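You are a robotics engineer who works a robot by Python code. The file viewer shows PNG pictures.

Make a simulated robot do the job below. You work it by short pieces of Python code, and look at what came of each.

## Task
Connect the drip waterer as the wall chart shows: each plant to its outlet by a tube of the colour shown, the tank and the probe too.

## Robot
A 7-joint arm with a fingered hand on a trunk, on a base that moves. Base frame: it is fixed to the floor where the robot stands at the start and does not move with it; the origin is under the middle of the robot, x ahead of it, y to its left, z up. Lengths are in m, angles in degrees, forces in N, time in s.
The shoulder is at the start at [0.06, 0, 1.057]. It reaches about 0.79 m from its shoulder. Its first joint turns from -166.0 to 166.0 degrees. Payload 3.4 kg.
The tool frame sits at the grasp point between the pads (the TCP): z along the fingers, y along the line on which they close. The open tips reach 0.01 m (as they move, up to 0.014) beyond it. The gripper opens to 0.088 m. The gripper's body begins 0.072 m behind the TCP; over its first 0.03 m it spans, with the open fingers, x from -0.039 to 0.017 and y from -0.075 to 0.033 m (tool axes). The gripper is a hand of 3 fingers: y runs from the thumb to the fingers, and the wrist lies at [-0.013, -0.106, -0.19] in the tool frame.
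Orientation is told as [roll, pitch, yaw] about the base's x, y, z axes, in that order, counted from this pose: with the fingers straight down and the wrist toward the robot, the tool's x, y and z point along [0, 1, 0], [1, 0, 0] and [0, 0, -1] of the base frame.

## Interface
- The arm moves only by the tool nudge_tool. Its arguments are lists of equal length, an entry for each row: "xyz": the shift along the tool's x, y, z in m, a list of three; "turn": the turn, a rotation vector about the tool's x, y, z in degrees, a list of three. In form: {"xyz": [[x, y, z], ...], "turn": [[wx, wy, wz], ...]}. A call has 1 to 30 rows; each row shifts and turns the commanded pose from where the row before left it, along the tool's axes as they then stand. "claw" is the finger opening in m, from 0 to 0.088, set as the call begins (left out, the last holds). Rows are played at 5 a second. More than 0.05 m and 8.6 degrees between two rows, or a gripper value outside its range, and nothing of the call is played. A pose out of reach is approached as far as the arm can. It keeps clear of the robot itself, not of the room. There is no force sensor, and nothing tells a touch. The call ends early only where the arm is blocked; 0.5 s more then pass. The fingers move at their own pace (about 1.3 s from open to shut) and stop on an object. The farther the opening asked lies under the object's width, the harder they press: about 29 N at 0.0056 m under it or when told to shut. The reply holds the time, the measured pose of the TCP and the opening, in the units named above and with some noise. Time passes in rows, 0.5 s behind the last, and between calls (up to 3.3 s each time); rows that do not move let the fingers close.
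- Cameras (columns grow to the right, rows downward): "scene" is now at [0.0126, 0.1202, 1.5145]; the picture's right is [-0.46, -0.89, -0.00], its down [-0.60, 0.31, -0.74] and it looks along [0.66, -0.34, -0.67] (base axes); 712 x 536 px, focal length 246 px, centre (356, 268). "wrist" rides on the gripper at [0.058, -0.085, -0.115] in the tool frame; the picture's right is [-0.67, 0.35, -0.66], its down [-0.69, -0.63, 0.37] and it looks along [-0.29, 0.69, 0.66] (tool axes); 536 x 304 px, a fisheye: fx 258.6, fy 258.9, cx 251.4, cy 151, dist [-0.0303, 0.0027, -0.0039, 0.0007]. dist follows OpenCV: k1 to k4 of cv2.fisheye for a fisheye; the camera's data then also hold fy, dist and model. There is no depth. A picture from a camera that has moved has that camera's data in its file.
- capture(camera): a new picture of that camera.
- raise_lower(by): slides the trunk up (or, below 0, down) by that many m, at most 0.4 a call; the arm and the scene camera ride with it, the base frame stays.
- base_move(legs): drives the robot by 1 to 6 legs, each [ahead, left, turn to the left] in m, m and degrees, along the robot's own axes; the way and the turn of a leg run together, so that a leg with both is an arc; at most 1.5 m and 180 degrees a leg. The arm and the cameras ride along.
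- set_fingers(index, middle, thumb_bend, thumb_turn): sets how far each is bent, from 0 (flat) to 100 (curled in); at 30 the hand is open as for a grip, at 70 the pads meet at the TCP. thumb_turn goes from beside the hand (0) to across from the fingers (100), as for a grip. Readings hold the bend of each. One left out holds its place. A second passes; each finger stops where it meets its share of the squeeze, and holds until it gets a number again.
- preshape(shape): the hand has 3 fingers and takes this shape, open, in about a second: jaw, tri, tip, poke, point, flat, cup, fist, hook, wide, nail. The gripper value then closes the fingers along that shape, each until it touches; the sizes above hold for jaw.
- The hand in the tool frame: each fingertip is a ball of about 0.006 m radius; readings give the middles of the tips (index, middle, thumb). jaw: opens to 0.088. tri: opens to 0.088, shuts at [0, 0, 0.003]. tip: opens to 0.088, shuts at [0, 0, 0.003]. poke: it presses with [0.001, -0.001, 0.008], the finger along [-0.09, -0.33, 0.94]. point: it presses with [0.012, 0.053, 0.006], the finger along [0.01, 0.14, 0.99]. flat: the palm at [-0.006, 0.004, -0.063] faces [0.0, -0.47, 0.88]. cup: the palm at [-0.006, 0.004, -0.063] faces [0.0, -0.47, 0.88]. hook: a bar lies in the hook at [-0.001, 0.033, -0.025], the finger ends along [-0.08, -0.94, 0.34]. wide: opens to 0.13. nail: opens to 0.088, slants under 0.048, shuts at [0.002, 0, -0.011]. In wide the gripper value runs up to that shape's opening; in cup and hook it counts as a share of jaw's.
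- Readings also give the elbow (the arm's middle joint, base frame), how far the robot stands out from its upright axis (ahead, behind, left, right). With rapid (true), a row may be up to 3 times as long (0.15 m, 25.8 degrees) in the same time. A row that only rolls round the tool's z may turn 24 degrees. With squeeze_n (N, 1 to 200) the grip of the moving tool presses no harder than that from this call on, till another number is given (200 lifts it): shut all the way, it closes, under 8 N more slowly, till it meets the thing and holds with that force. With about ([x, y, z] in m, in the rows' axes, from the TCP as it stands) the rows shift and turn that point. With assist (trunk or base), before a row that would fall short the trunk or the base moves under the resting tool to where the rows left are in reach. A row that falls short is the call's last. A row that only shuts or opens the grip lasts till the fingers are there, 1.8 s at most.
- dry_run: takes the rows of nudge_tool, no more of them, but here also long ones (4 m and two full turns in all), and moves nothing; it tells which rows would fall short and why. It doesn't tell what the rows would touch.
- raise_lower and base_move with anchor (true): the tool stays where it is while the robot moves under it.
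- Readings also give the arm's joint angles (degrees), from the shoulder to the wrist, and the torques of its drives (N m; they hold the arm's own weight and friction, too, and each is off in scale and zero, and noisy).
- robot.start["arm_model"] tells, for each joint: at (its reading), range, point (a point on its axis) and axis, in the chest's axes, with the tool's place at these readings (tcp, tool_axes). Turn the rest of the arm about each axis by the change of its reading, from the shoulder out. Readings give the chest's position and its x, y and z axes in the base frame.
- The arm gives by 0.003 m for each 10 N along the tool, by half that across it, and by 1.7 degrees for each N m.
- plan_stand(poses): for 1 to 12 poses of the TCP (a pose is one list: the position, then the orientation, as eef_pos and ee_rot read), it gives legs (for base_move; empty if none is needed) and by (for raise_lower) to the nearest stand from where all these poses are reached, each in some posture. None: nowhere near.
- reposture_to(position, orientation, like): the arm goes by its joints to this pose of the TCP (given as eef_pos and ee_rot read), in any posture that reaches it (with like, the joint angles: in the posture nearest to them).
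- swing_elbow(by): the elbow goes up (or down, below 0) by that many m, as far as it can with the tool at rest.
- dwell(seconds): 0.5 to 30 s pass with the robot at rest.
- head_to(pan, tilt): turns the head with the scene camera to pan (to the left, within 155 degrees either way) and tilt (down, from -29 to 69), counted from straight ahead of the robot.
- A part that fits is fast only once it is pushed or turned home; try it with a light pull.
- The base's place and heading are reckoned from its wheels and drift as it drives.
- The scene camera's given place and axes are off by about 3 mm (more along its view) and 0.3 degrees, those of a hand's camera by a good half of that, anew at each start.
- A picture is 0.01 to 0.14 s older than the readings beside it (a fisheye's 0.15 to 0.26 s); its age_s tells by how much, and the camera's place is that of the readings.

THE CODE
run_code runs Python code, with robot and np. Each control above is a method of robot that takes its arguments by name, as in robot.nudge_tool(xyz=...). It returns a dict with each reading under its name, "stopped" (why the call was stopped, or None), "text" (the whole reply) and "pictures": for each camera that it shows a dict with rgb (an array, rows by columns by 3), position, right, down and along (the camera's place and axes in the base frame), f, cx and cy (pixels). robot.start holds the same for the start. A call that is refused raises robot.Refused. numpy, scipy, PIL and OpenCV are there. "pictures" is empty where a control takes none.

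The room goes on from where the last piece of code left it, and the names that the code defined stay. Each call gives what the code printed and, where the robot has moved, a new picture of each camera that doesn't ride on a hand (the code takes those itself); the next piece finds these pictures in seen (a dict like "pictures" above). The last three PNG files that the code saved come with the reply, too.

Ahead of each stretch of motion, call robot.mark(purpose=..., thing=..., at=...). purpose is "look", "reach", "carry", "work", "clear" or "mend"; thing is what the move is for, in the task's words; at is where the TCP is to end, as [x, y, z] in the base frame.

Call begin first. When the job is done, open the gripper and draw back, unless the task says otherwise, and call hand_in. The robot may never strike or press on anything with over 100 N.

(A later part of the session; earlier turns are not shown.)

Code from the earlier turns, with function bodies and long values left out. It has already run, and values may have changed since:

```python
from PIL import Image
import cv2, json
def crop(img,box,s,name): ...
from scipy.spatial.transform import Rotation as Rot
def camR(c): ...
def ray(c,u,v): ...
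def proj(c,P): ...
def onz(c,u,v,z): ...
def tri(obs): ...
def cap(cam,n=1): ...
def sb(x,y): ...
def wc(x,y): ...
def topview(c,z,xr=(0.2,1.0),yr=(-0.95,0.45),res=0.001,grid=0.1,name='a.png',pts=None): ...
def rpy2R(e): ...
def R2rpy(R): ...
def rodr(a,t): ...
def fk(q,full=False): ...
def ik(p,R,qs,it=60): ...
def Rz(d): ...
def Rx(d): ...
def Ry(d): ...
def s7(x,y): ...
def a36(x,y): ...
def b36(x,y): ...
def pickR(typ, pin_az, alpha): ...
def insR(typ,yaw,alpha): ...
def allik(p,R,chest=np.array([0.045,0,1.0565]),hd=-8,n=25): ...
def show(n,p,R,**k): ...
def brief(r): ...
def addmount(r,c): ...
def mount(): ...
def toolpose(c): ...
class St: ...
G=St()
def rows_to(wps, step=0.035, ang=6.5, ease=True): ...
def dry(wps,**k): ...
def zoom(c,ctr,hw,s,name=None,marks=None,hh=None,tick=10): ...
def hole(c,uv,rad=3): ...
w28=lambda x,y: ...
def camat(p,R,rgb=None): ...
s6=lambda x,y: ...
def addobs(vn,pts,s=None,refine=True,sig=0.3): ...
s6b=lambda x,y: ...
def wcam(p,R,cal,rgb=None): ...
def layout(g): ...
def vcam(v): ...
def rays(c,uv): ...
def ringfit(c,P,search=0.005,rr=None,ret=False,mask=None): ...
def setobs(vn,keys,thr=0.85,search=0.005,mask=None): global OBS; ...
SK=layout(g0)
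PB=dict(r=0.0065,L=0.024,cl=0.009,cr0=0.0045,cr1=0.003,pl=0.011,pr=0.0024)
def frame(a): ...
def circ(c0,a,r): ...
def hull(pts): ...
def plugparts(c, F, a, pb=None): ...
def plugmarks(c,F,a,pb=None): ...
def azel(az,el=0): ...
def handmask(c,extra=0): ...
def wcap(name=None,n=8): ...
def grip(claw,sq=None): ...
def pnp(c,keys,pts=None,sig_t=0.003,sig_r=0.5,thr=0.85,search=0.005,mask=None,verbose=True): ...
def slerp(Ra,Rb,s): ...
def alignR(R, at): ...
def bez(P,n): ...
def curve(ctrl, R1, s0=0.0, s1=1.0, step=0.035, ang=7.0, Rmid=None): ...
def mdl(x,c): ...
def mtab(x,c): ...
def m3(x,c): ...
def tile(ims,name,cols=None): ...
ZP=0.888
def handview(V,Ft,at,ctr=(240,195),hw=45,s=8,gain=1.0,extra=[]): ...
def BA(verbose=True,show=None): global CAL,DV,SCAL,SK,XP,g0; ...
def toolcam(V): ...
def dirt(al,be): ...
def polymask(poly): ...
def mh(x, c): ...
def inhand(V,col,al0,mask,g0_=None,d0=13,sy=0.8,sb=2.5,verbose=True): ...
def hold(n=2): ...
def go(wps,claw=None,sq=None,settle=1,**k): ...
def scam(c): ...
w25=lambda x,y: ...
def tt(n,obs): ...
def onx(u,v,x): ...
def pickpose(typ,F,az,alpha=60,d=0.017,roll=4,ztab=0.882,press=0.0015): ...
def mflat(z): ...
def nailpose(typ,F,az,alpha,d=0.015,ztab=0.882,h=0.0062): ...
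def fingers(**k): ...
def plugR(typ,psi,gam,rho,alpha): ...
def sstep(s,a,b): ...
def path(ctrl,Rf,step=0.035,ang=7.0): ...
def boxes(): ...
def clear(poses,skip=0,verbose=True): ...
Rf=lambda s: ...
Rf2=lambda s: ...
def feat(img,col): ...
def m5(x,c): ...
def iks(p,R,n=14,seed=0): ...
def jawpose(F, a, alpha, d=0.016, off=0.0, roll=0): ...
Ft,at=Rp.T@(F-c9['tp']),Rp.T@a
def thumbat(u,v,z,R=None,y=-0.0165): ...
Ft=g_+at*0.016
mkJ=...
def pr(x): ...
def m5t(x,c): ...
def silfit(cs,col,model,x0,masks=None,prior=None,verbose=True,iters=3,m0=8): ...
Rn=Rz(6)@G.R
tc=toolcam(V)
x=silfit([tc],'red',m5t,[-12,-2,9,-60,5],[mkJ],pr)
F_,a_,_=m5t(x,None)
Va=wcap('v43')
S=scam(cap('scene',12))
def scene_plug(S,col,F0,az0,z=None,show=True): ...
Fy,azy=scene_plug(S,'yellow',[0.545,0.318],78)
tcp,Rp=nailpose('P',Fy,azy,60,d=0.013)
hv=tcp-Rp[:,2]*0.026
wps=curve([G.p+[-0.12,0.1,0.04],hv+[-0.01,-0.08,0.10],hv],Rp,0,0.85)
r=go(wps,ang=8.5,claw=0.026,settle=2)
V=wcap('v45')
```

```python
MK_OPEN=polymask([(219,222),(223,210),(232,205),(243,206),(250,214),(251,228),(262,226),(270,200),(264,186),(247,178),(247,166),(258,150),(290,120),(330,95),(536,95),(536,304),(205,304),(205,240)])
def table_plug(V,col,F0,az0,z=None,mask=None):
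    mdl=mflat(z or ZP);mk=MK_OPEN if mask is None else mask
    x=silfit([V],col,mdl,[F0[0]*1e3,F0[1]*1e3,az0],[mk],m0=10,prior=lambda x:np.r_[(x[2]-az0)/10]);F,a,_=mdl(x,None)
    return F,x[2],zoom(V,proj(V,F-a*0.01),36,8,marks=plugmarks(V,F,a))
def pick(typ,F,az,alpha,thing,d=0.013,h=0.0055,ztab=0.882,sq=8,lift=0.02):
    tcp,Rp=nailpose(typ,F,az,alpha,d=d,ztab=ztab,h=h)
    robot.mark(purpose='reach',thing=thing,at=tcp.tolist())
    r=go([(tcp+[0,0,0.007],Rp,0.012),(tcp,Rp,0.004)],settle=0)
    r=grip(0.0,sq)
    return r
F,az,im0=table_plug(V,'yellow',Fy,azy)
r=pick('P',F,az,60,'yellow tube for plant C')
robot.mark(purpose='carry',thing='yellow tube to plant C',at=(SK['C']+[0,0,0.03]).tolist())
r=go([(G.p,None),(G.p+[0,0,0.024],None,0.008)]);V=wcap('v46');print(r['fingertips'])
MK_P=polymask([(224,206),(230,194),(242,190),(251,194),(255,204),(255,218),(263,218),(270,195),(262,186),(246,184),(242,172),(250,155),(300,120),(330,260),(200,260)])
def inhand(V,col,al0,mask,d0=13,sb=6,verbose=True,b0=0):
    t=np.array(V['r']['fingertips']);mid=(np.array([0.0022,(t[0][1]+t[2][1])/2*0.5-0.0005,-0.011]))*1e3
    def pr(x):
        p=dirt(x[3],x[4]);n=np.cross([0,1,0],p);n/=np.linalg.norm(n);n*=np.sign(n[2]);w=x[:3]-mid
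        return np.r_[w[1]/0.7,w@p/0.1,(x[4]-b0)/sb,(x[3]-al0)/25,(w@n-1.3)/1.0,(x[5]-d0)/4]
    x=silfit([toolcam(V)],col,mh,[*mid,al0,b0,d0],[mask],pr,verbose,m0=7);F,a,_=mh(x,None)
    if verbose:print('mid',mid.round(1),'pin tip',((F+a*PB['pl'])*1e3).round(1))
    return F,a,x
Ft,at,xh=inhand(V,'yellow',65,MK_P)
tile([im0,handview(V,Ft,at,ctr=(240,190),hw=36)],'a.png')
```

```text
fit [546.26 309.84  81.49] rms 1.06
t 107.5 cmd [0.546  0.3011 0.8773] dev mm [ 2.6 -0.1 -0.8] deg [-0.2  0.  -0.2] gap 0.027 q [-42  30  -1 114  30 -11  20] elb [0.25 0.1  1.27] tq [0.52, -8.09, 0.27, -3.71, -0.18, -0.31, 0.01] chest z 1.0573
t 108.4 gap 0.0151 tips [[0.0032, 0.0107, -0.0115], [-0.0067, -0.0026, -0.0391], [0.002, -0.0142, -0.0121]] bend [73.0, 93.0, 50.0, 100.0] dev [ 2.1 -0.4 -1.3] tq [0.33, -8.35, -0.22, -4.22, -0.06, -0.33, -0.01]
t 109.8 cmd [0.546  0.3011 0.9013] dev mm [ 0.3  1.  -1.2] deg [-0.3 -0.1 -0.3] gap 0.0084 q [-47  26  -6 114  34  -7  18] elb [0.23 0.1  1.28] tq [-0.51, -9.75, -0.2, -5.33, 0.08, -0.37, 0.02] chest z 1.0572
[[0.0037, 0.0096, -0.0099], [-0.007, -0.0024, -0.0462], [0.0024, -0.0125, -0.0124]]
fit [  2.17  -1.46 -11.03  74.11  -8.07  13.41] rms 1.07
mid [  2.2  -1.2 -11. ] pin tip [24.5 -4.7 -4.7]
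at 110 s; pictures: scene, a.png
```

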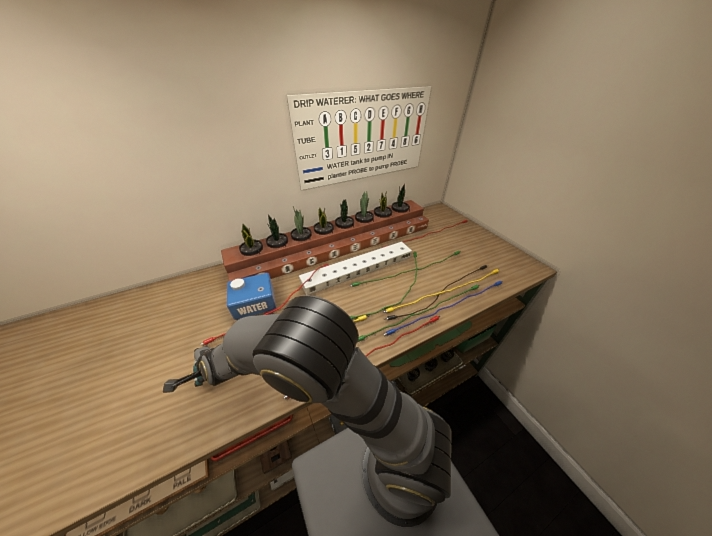

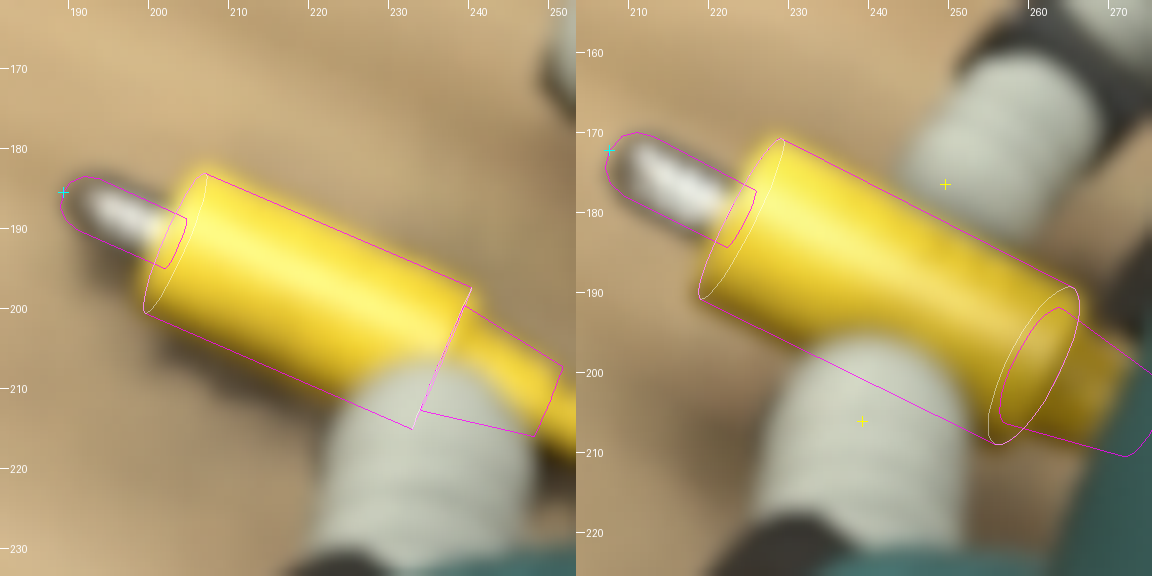

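```python
from scipy.interpolate import PchipInterpolator
def keypath(typ,keys,step=0.035,ang=7.0,Eend=None):
    K=np.array([np.r_[k[0],k[1:]] for k in keys],float)
    Rk=[plugR(typ,*k[3:]) for k in K]
    t=np.r_[0,np.cumsum([max(np.linalg.norm(K[i+1,:3]-K[i,:3])/step,Rot.from_matrix(Rk[i].T@Rk[i+1]).magnitude()*57.3/ang) for i in range(len(K)-1)])]
    f=PchipInterpolator(t,K);ss=np.linspace(0,t[-1],241);E0=Rk[0].T@G.R;dp=G.p-K[0,:3]
    def at_(s):
        k=f(s);w=min(1,s/t[1]);R=plugR(typ,*k[3:])@slerp(E0,np.eye(3),w)
        if Eend is not None:R=R@slerp(np.eye(3),Eend,np.clip((s-t[-2])/(t[-1]-t[-2]),0,1))
        return k[:3]+dp*(1-w),R
    D=[at_(s) for s in ss]
    cost=np.r_[0,np.cumsum([max(np.linalg.norm(D[i+1][0]-D[i][0])/step,Rot.from_matrix(D[i][1].T@D[i+1][1]).magnitude()*57.3/ang) for i in range(240)])]
    n=int(np.ceil(cost[-1]))+1;tt=np.r_[0.5,np.ones(n-2),0.5].cumsum() if n>2 else np.arange(1,n+1.);tt=tt/tt[-1]*cost[-1]
    sv=np.interp(tt,cost,ss)
    return [(*at_(s),0.049) for s in sv],[int(np.searchsorted(sv,x-1e-9))+1 for x in t[1:]]
keys=[(G.p,81.5,0,0,60),((0.575,0.26,0.99),70,-15,55,65),((0.65,0.13,1.05),40,10,90,50),((0.725,-0.03,1.05),10,50,115,45),((0.78,-0.135,0.985),3,90,127,45)]
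wps,idx=keypath('P',keys);print(len(wps),idx);clear(wps);d=dry(wps[:30],ang=8.5)
```

```text
30 [10, 17, 24, 30]
clearance mm (row, ball): {}
30 rows: every row is in reach
fingertips at the last pose, as now bent (base frame): [[0.781, -0.123, 0.989], [0.76, -0.116, 1.021], [0.763, -0.136, 0.991]]
at 110 s; pictures: scene
```

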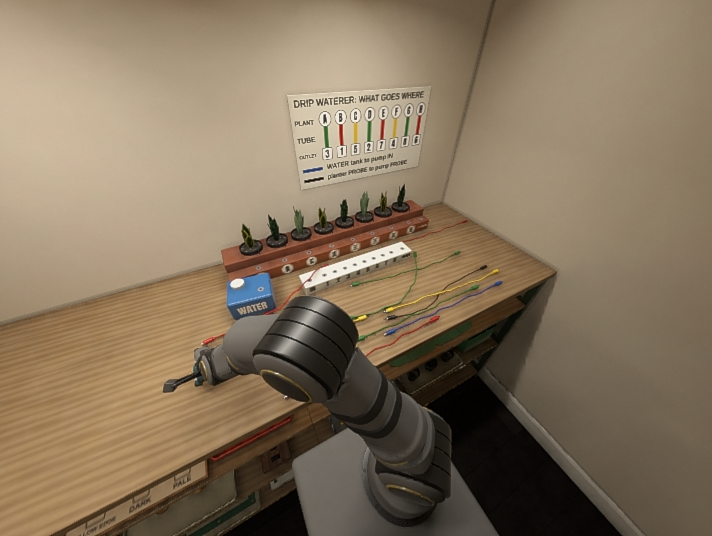

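```python
r=go(wps[:10],ang=8.5,claw=0.0,sq=10,settle=0);Va=wcap('v47',4)
r=go(wps[10:17],ang=8.5,settle=0);V=wcap('v48',4);print(r['fingertips'])
tile([handview(Va,Ft,at,ctr=(240,190),hw=45),handview(V,Ft,at,ctr=(240,190),hw=45)],'a.png');crop(V['rgb'],(0,0,536,304),2.5,'c.png')
```

```text
t 112.4 cmd [0.5786 0.2545 0.9958] dev mm [ 0.   0.3 -0.8] deg [-0.3  0.  -0.2] gap 0.0077 q [-55  38  -4 119  48 -85  12] elb [0.24 0.15 1.24] tq [0.2, -9.25, -0.16, -3.93, -0.16, -0.6, 0.06] chest z 1.0574
t 114.7 cmd [0.6571 0.1161 1.05  ] dev mm [-0.2  0.5 -0.4] deg [-0.  -0.3 -0. ] gap 0.0079 q [-50  44 -26 114  32 -90 -11] elb [0.28 0.14 1.23] tq [0.13, -9.77, -2.43, -3.86, 0.05, -0.46, 0.03] chest z 1.0574
[[0.0031, 0.0077, -0.0111], [-0.0075, -0.0033, -0.047], [0.0024, -0.0116, -0.0118]]
at 115 s; pictures: scene, a.png, c.png
```

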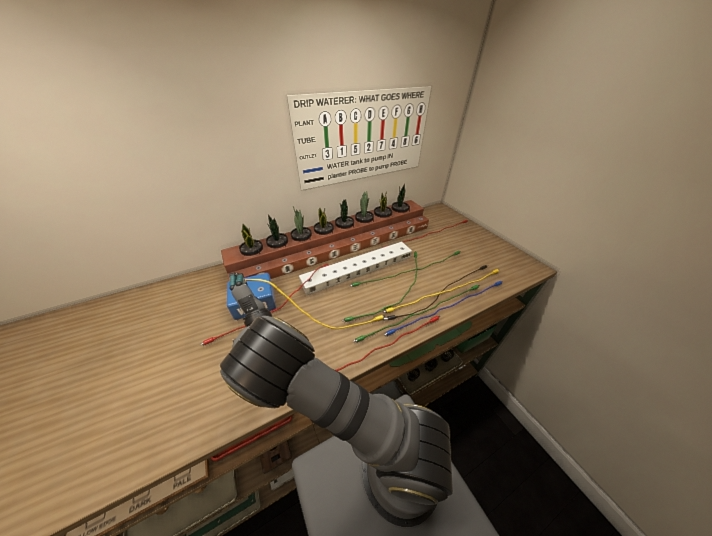

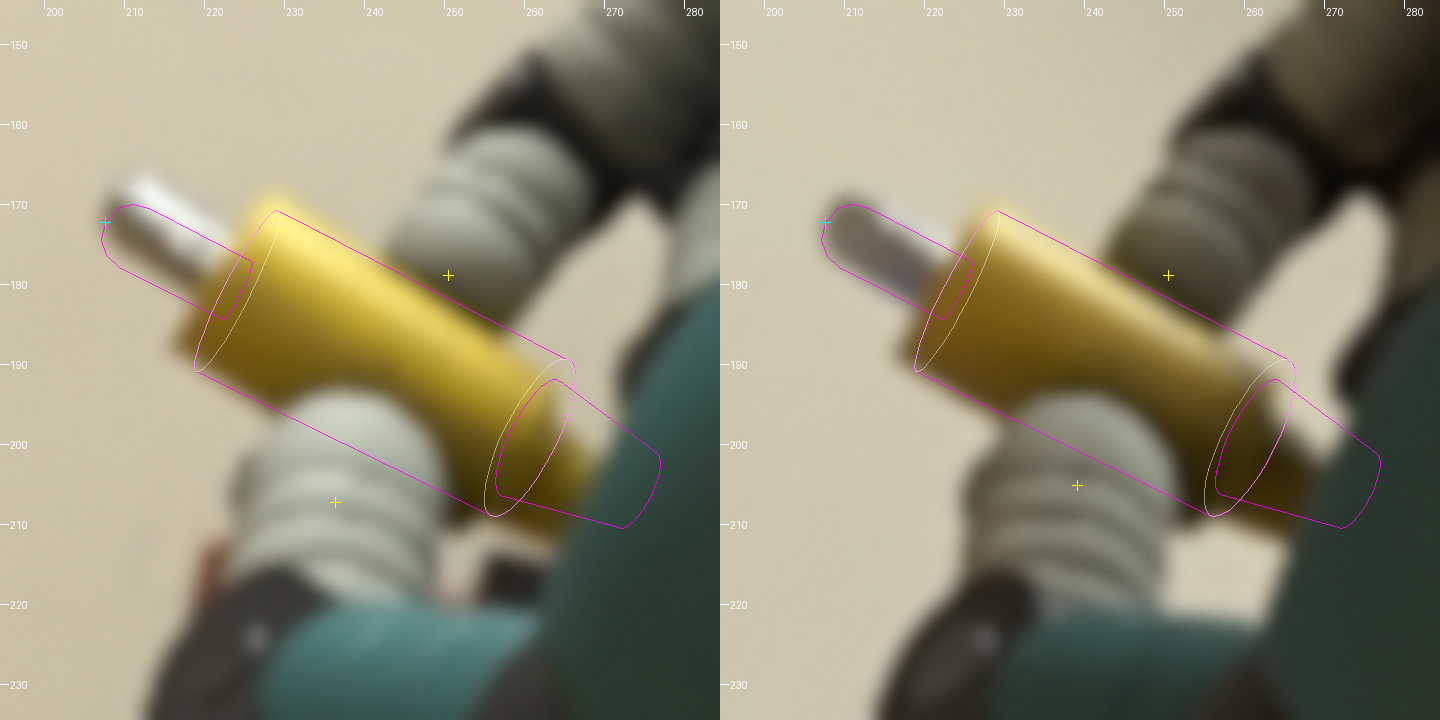

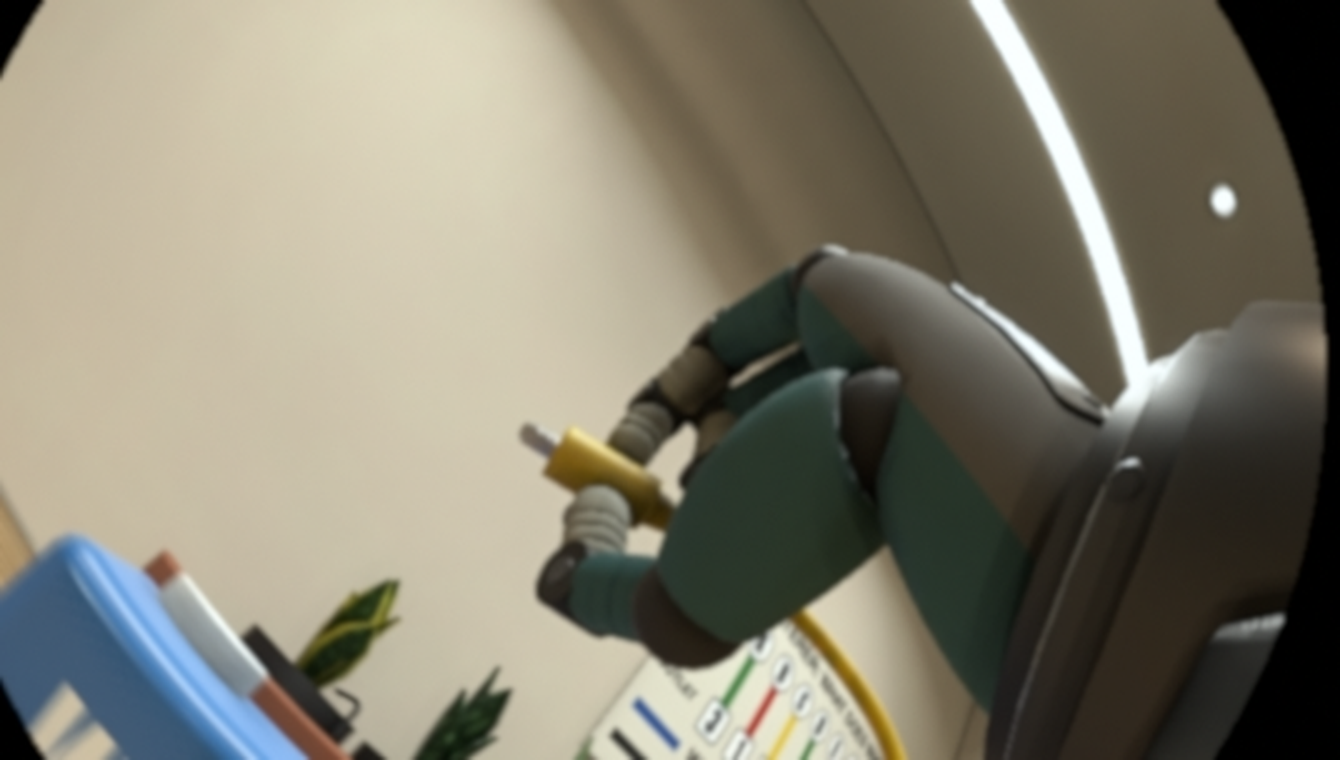

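```python
keys=[(G.p,40,10,90,50),((0.755,-0.08,1.06),25,25,108,45)]
wps,idx=keypath('P',keys);clear(wps)
r=go(wps,ang=8.5,settle=1);V=wcap('v49',4);print(r['fingertips'])
tile([handview(V,Ft,at,ctr=(240,190),hw=45)],'a.png');crop(V['rgb'],(0,0,536,304),2.5,'c.png')
S=scam(cap('scene',6));crop(S['rgb'],(220,190,470,350),5.5,'b.png')
```

```text
clearance mm (row, ball): {}
t 117.2 cmd [ 0.755 -0.08   1.06 ] dev mm [-0.2 -1.2 -1. ] deg [-0.2 -0.1 -0.2] gap 0.007 q [-28  57 -42  93   8 -78  -1] elb [0.35 0.07 1.18] tq [0.38, -11.01, -3.94, -4.54, 0.48, -0.4, 0.06] chest z 1.0575
[[0.0028, 0.0078, -0.0105], [-0.0073, -0.0017, -0.0494], [0.0025, -0.0128, -0.0104]]
at 117 s; pictures: scene, a.png, c.png, b.png
```

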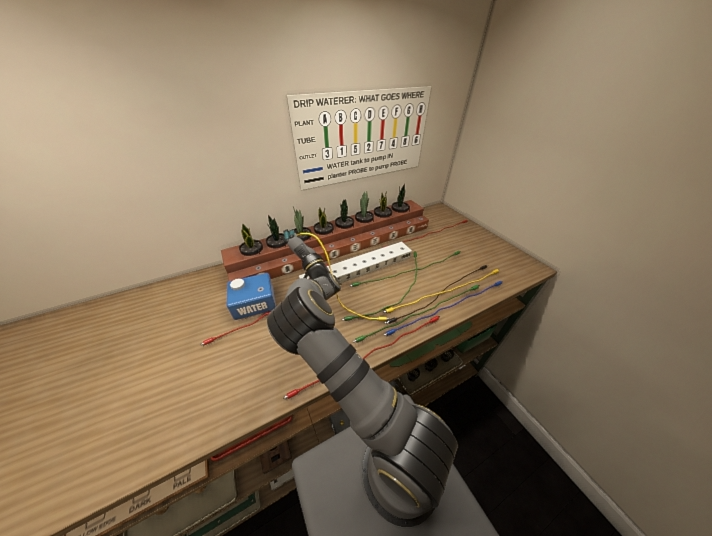

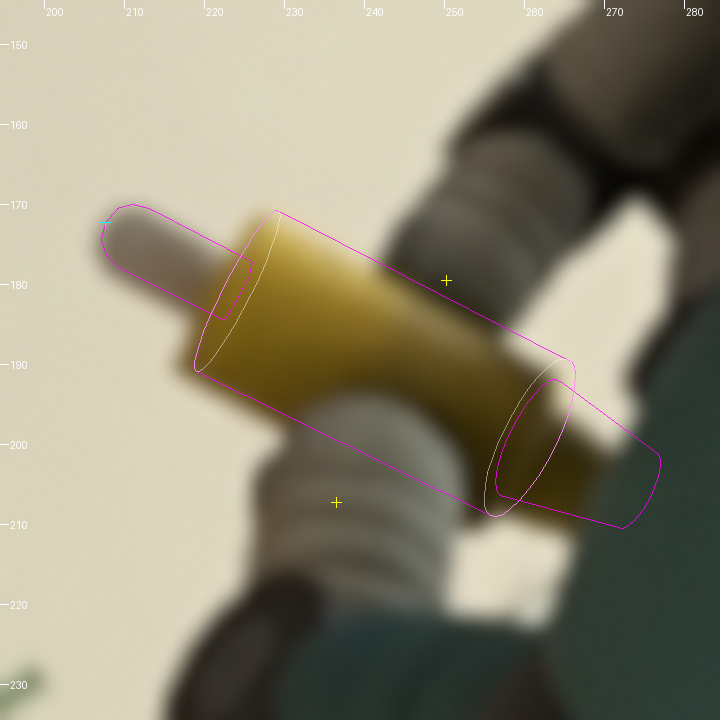

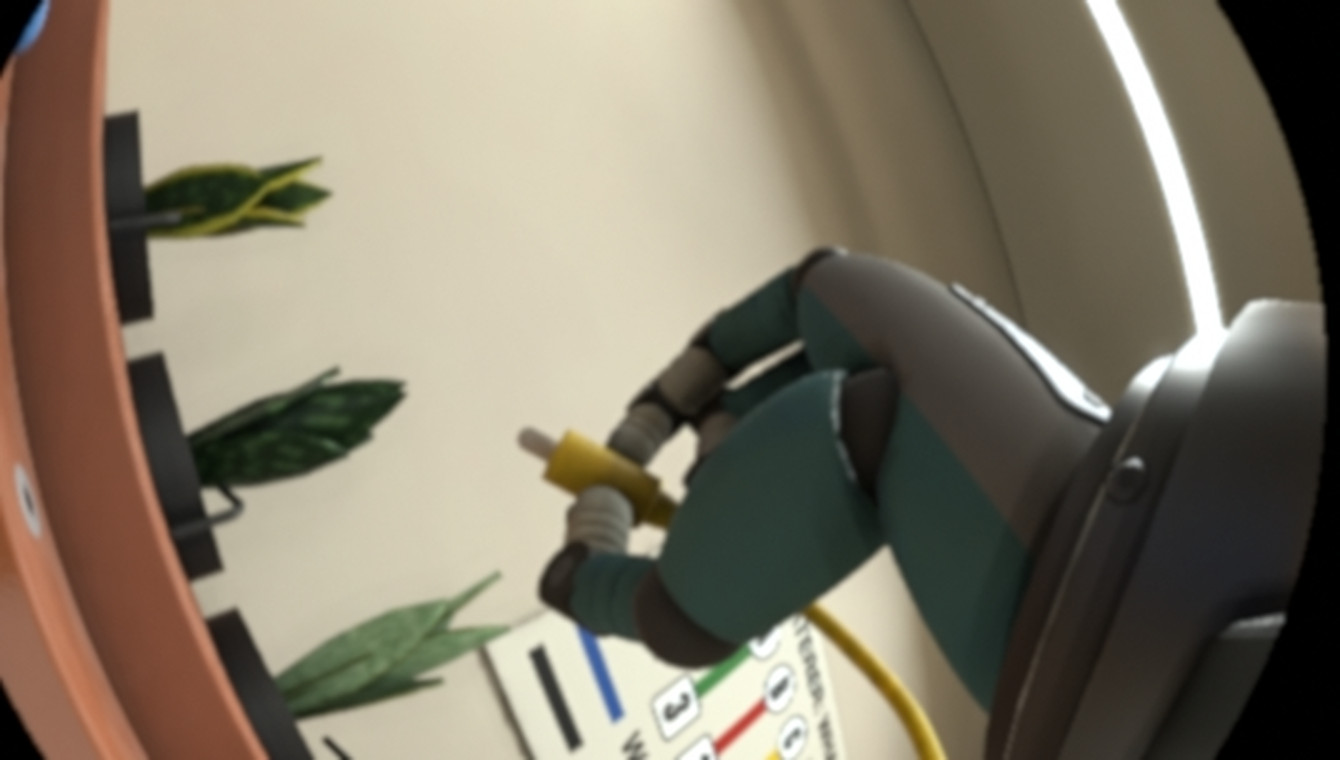

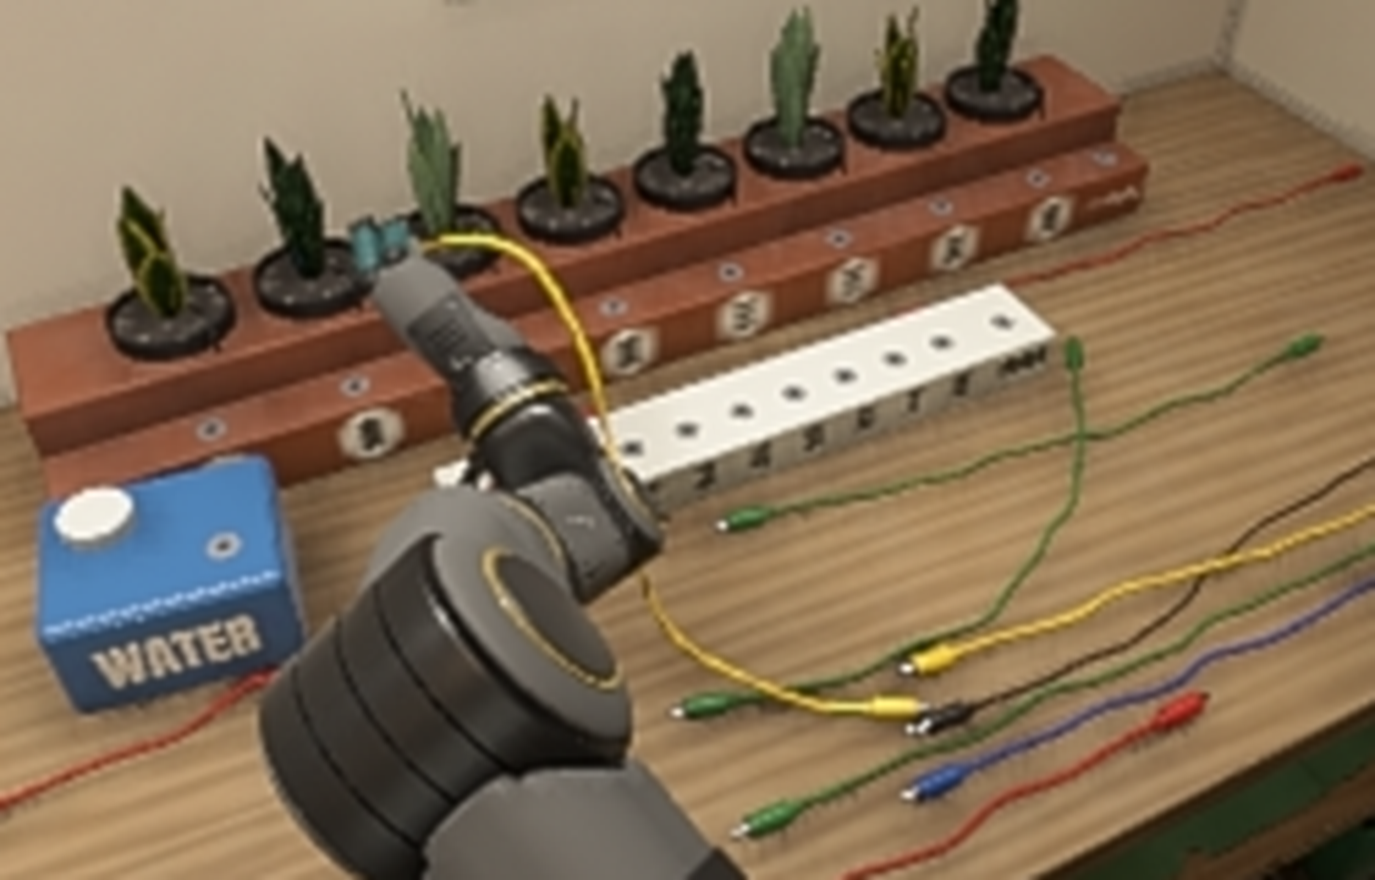

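```python
keys=[(G.p,25,25,108,45),((0.77,-0.12,1.04),12,62,122,48),((0.785,-0.14,0.99),5,90,125,52)]
wps,idx=keypath('P',keys);clear(wps);print(idx);d=dry(wps,ang=8.5)
r=go(wps[:idx[0]],ang=8.5,settle=1);V=wcap('v50',4);print(r['fingertips'])
tile([handview(V,Ft,at,ctr=(240,190),hw=45)],'a.png');crop(V['rgb'],(0,0,536,304),2.5,'c.png')
S=scam(cap('scene',6));crop(S['rgb'],(220,190,470,350),5.5,'b.png')
```

```text
clearance mm (row, ball): {}
[7, 11]
11 rows: every row is in reach
fingertips at the last pose, as now bent (base frame): [[0.784, -0.128, 0.993], [0.762, -0.116, 1.024], [0.768, -0.141, 0.994]]
t 120.4 cmd [ 0.7719 -0.1233  1.0359] dev mm [-0.6 -0.1 -2.3] deg [-0.2  0.   0. ] gap 0.0074 q [-31  53 -56  87 -30 -44   6] elb [0.33 0.07 1.2 ] tq [-0.48, -11.41, -4.69, -4.49, 0.73, -0.36, 0.0] chest z 1.0572
[[0.0028, 0.0085, -0.0107], [-0.0067, -0.003, -0.0478], [0.0026, -0.0126, -0.011]]
at 121 s; pictures: scene, a.png, c.png, b.png
```

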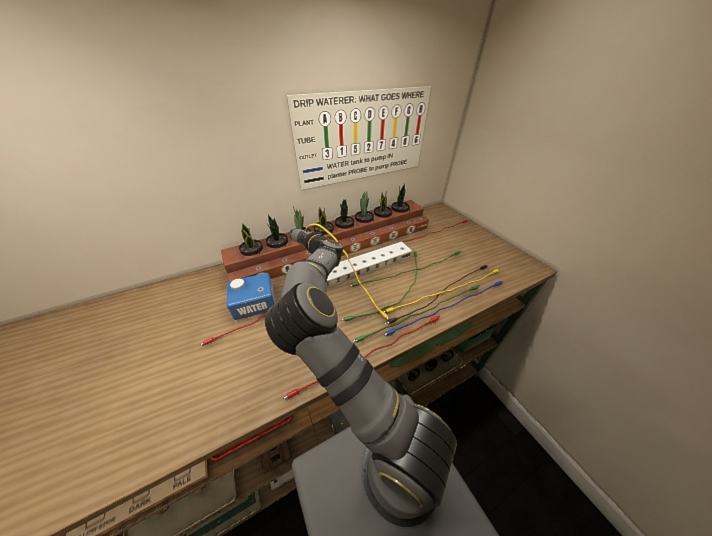

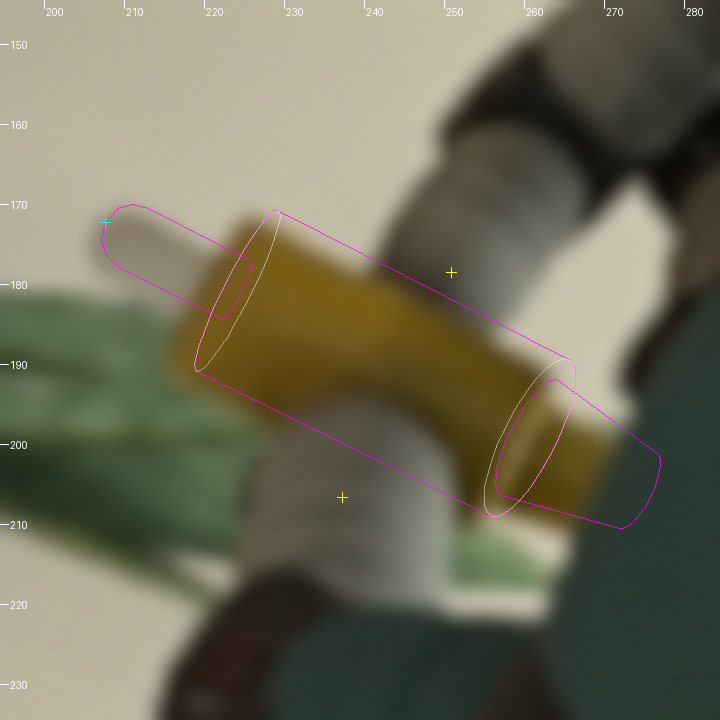

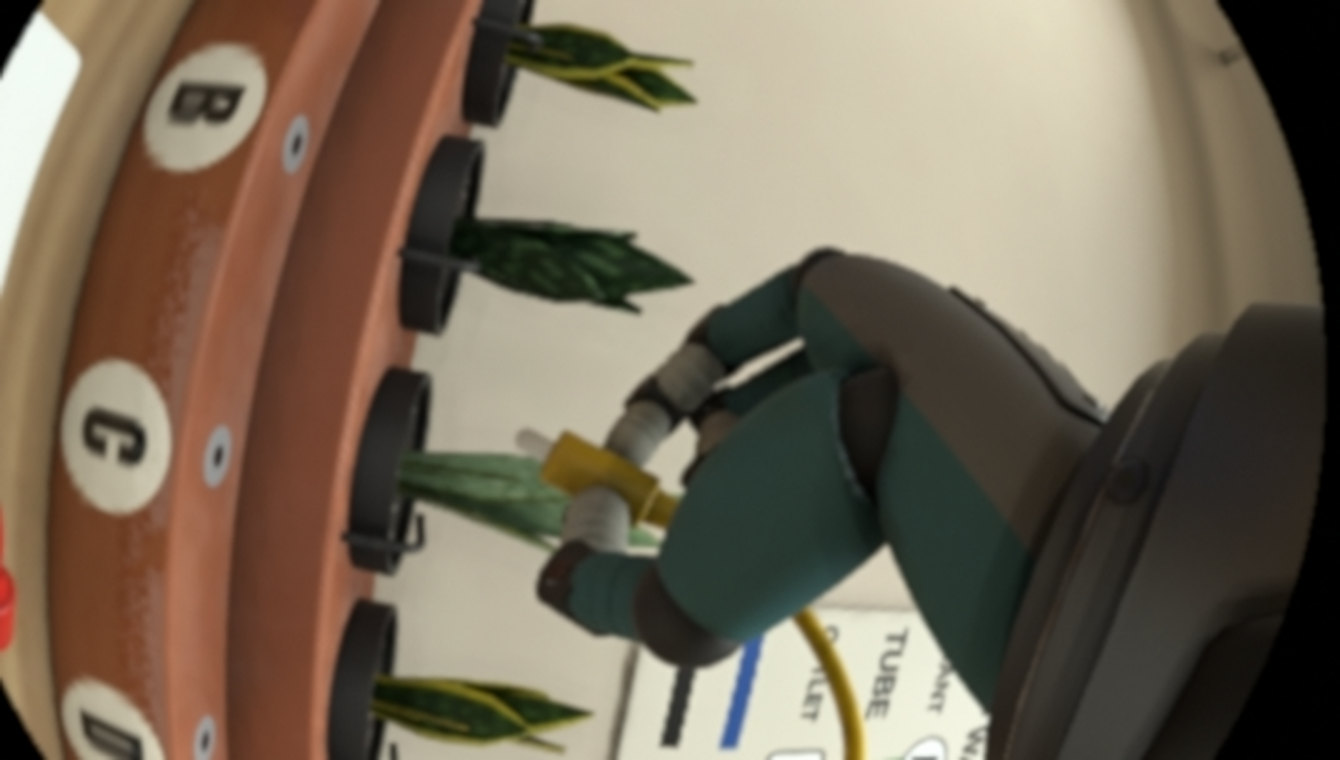

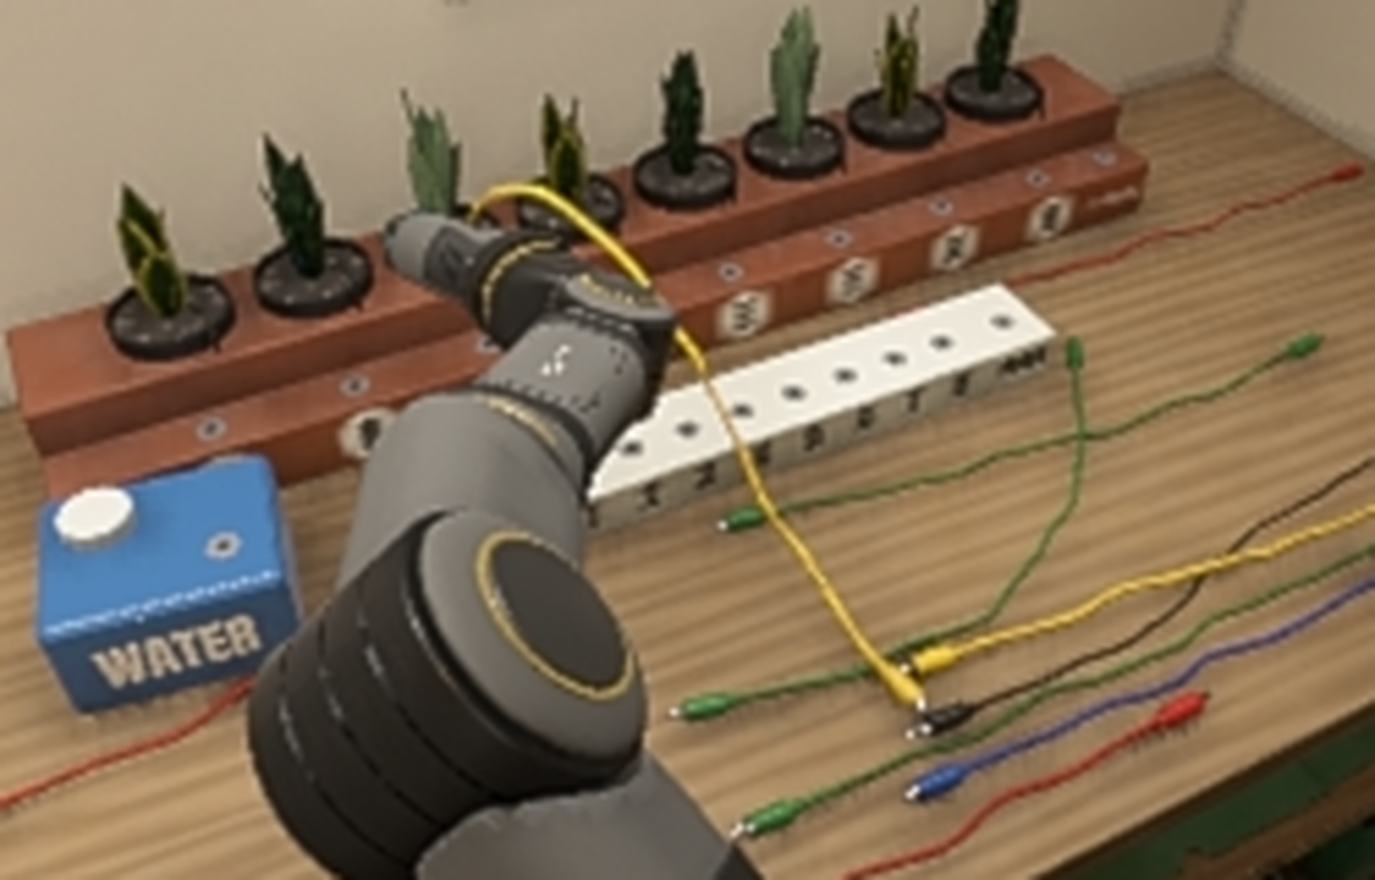

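```python
import inspect, time
S=scam(cap('scene',6));V=wcap('y1a',6)
Image.fromarray(S['rgb']).resize((1424,1072),Image.BICUBIC).save('s.png')
Image.fromarray(V['rgb']).resize((1608,912),Image.BICUBIC).save('w.png')
handview(V,Ft,at,gain=1.3).save('h.png')
print(G.p,R2rpy(G.R),G.r['finger_gap'],Ft,at)
for w in wps: print(np.round(w[0],3),np.round(w[1]@at,2),np.round(w[1][:,2],2))
```

```text
[ 0.7719 -0.1233  1.0359] [-61.9778 -20.0746  45.9244] 0.0074 [ 0.0149 -0.0033 -0.0074] [ 0.9523 -0.1403  0.2711]
[ 0.756 -0.084  1.06 ] [ 0.41  0.62 -0.66] [ 0.94 -0.31 -0.12]
[ 0.758 -0.091  1.058] [ 0.37  0.56 -0.74] [ 0.93 -0.34 -0.16]
[ 0.76  -0.098  1.056] [ 0.31  0.49 -0.81] [ 0.9  -0.37 -0.21]
[ 0.763 -0.105  1.052] [ 0.25  0.43 -0.87] [ 0.88 -0.4  -0.26]
[ 0.766 -0.112  1.048] [ 0.17  0.38 -0.91] [ 0.84 -0.43 -0.32]
[ 0.769 -0.118  1.042] [ 0.08  0.33 -0.94] [ 0.8  -0.47 -0.38]
[ 0.772 -0.123  1.036] [-0.01  0.29 -0.96] [ 0.75 -0.5  -0.44]
[ 0.775 -0.129  1.026] [-0.11  0.25 -0.96] [ 0.69 -0.53 -0.5 ]
[ 0.779 -0.133  1.013] [-0.2   0.23 -0.95] [ 0.62 -0.56 -0.55]
[ 0.783 -0.138  0.998] [-0.3   0.2  -0.93] [ 0.55 -0.59 -0.6 ]
[ 0.785 -0.14   0.99 ] [-0.35  0.2  -0.92] [ 0.51 -0.6  -0.62]
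at 121 s; pictures: s.png, w.png, h.png
```

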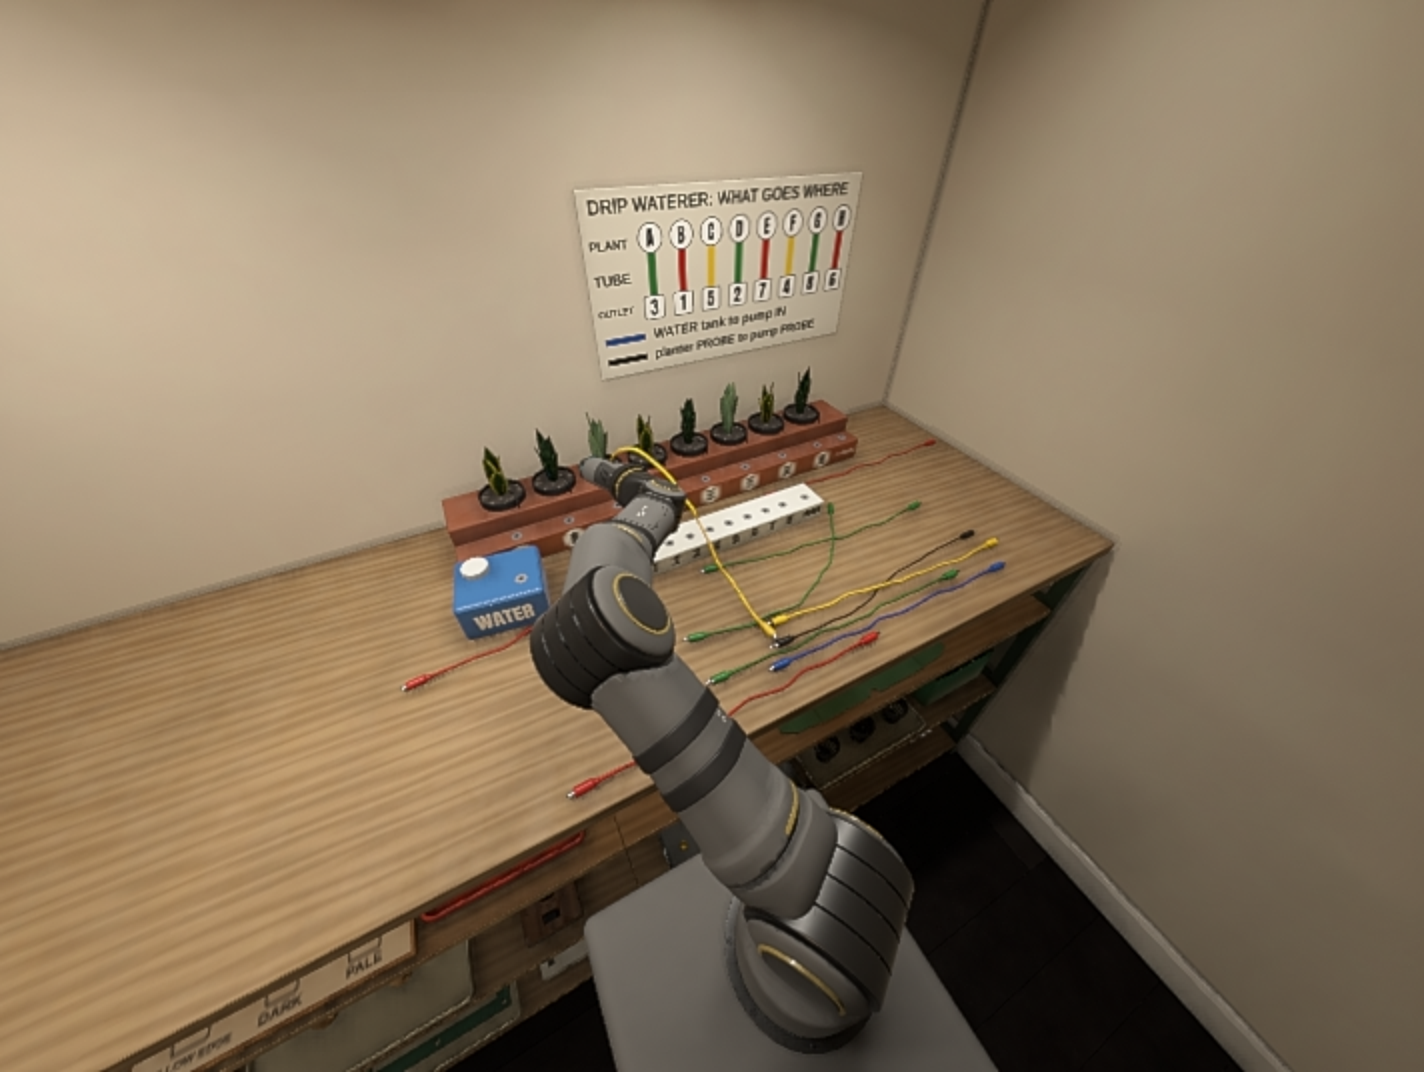

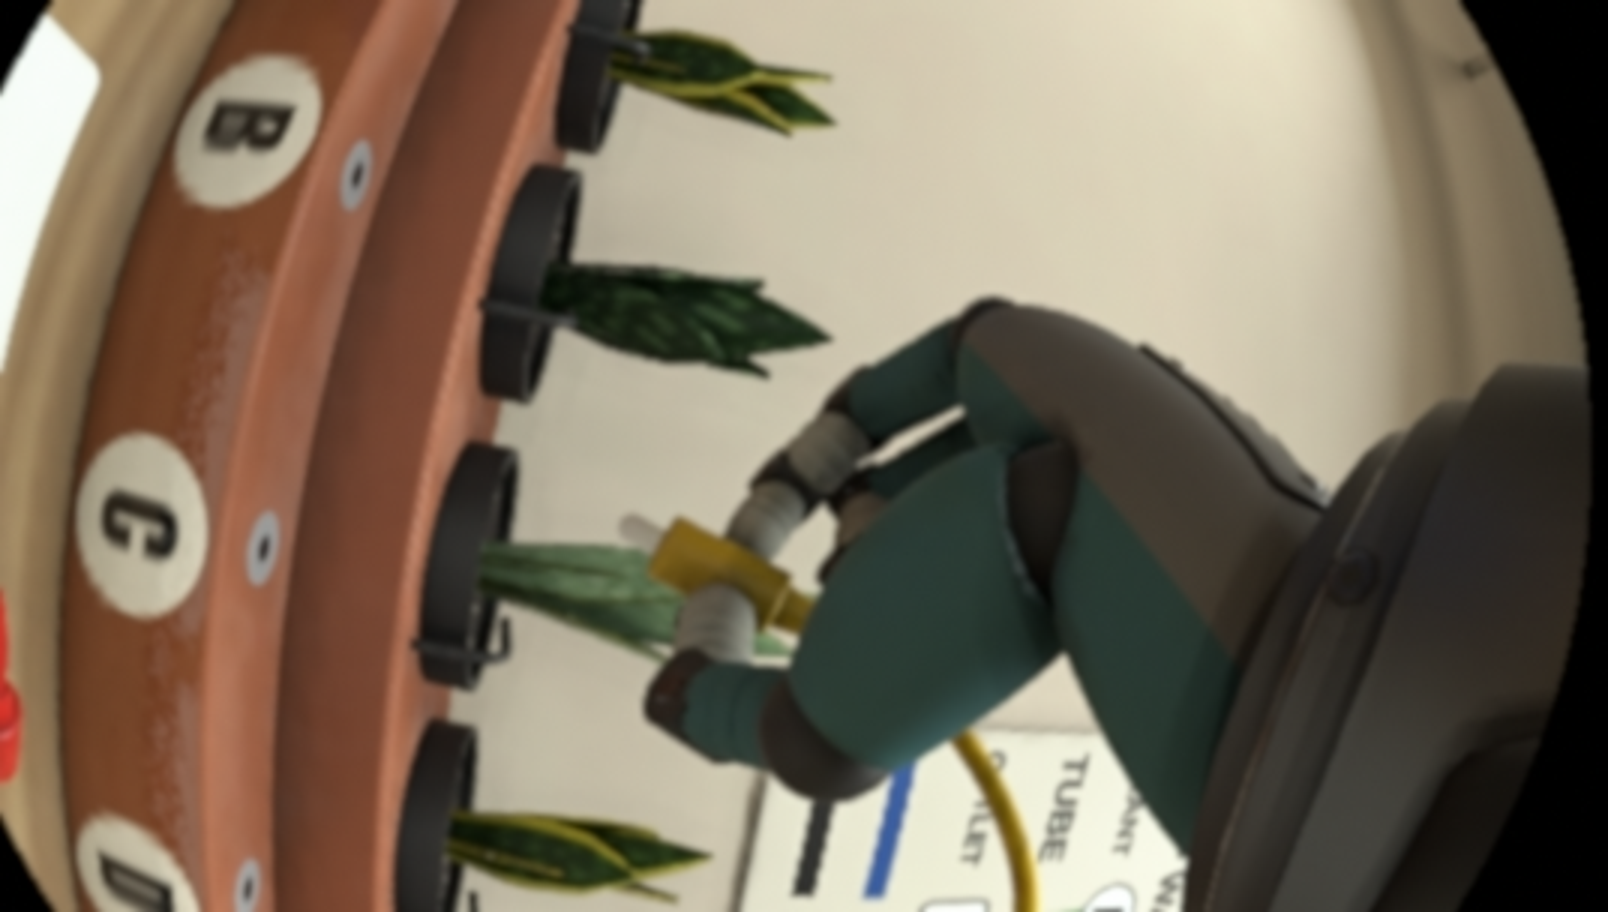

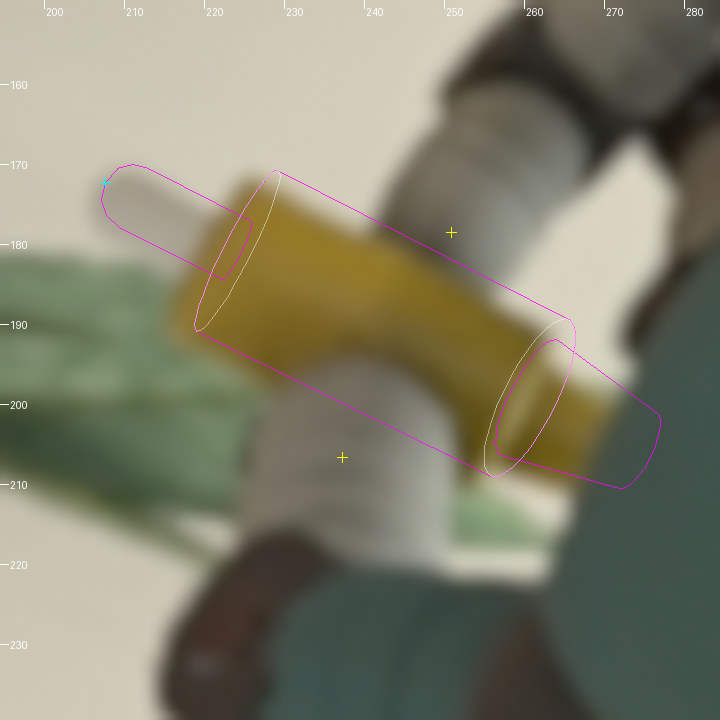

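```python
t=np.array(G.r['fingertips']);print(t*1e3,G.r['bend'])
for b0 in(0,-8,-15):
    Ft,at,x=inhand(V,'y' if False else 'yellow',74,MK_P,b0=b0)
handview(V,Ft,at,gain=1.3).save('h.png')
```

```text
[[  2.8   8.5 -10.7]
 [ -6.7  -3.  -47.8]
 [  2.6 -12.6 -11. ]] [74.0, 100.0, 50.0, 100.0]
fit [ 1.26 -2.03 -9.29 60.38  2.92 14.52] rms 0.69
mid [  2.2  -1.5 -11. ] pin tip [22.6 -0.8  2.8]
fit [  2.09  -1.67  -8.51  88.5  -16.97  13.73] rms 0.75
mid [  2.2  -1.5 -11. ] pin tip [24.8 -8.6 -7.9]
fit [  2.14  -1.74  -8.61  90.3  -18.09  13.73] rms 0.73
mid [  2.2  -1.5 -11. ] pin tip [24.7 -9.1 -8.7]
at 121 s; pictures: h.png
```

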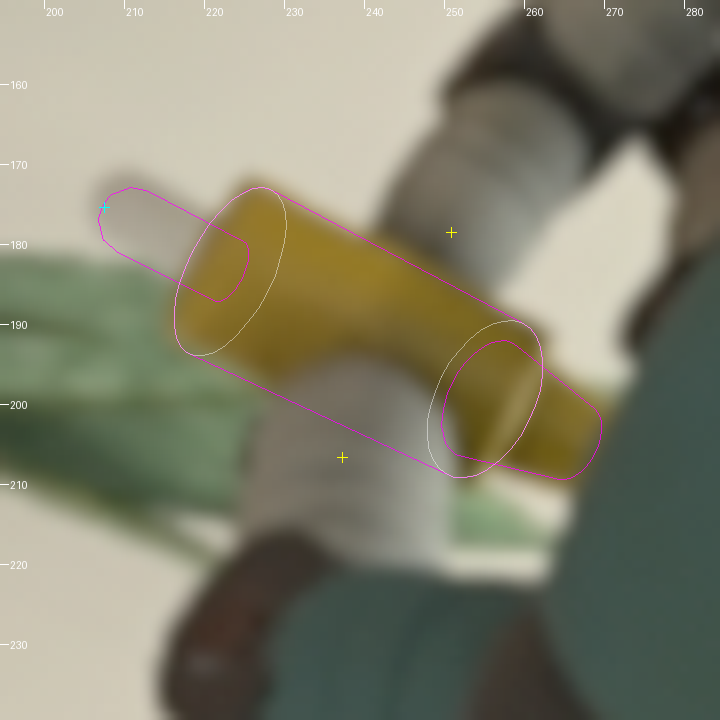

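```python
V=wcap('y1a',24)
Ft,at,x=inhand(V,'yellow',60,MK_P,b0=0,sb=2)
V2=dict(V);I=V['rgb'].astype(float);I=I+1.2*(I-cv2.GaussianBlur(I,(0,0),1.5));V2['rgb']=np.clip(I*1.3,0,255).astype(np.uint8)
tile([zoom(V2,(240,192),38,10),handview(V,Ft,at,ctr=(240,192),hw=38,s=10,gain=1.3)],'h.png')
```

```text
fit [ 1.28 -1.99 -9.29 61.21  2.   14.57] rms 0.7
mid [  2.2  -1.5 -11. ] pin tip [22.8 -1.1  2.5]
at 121 s; pictures: h.png
```

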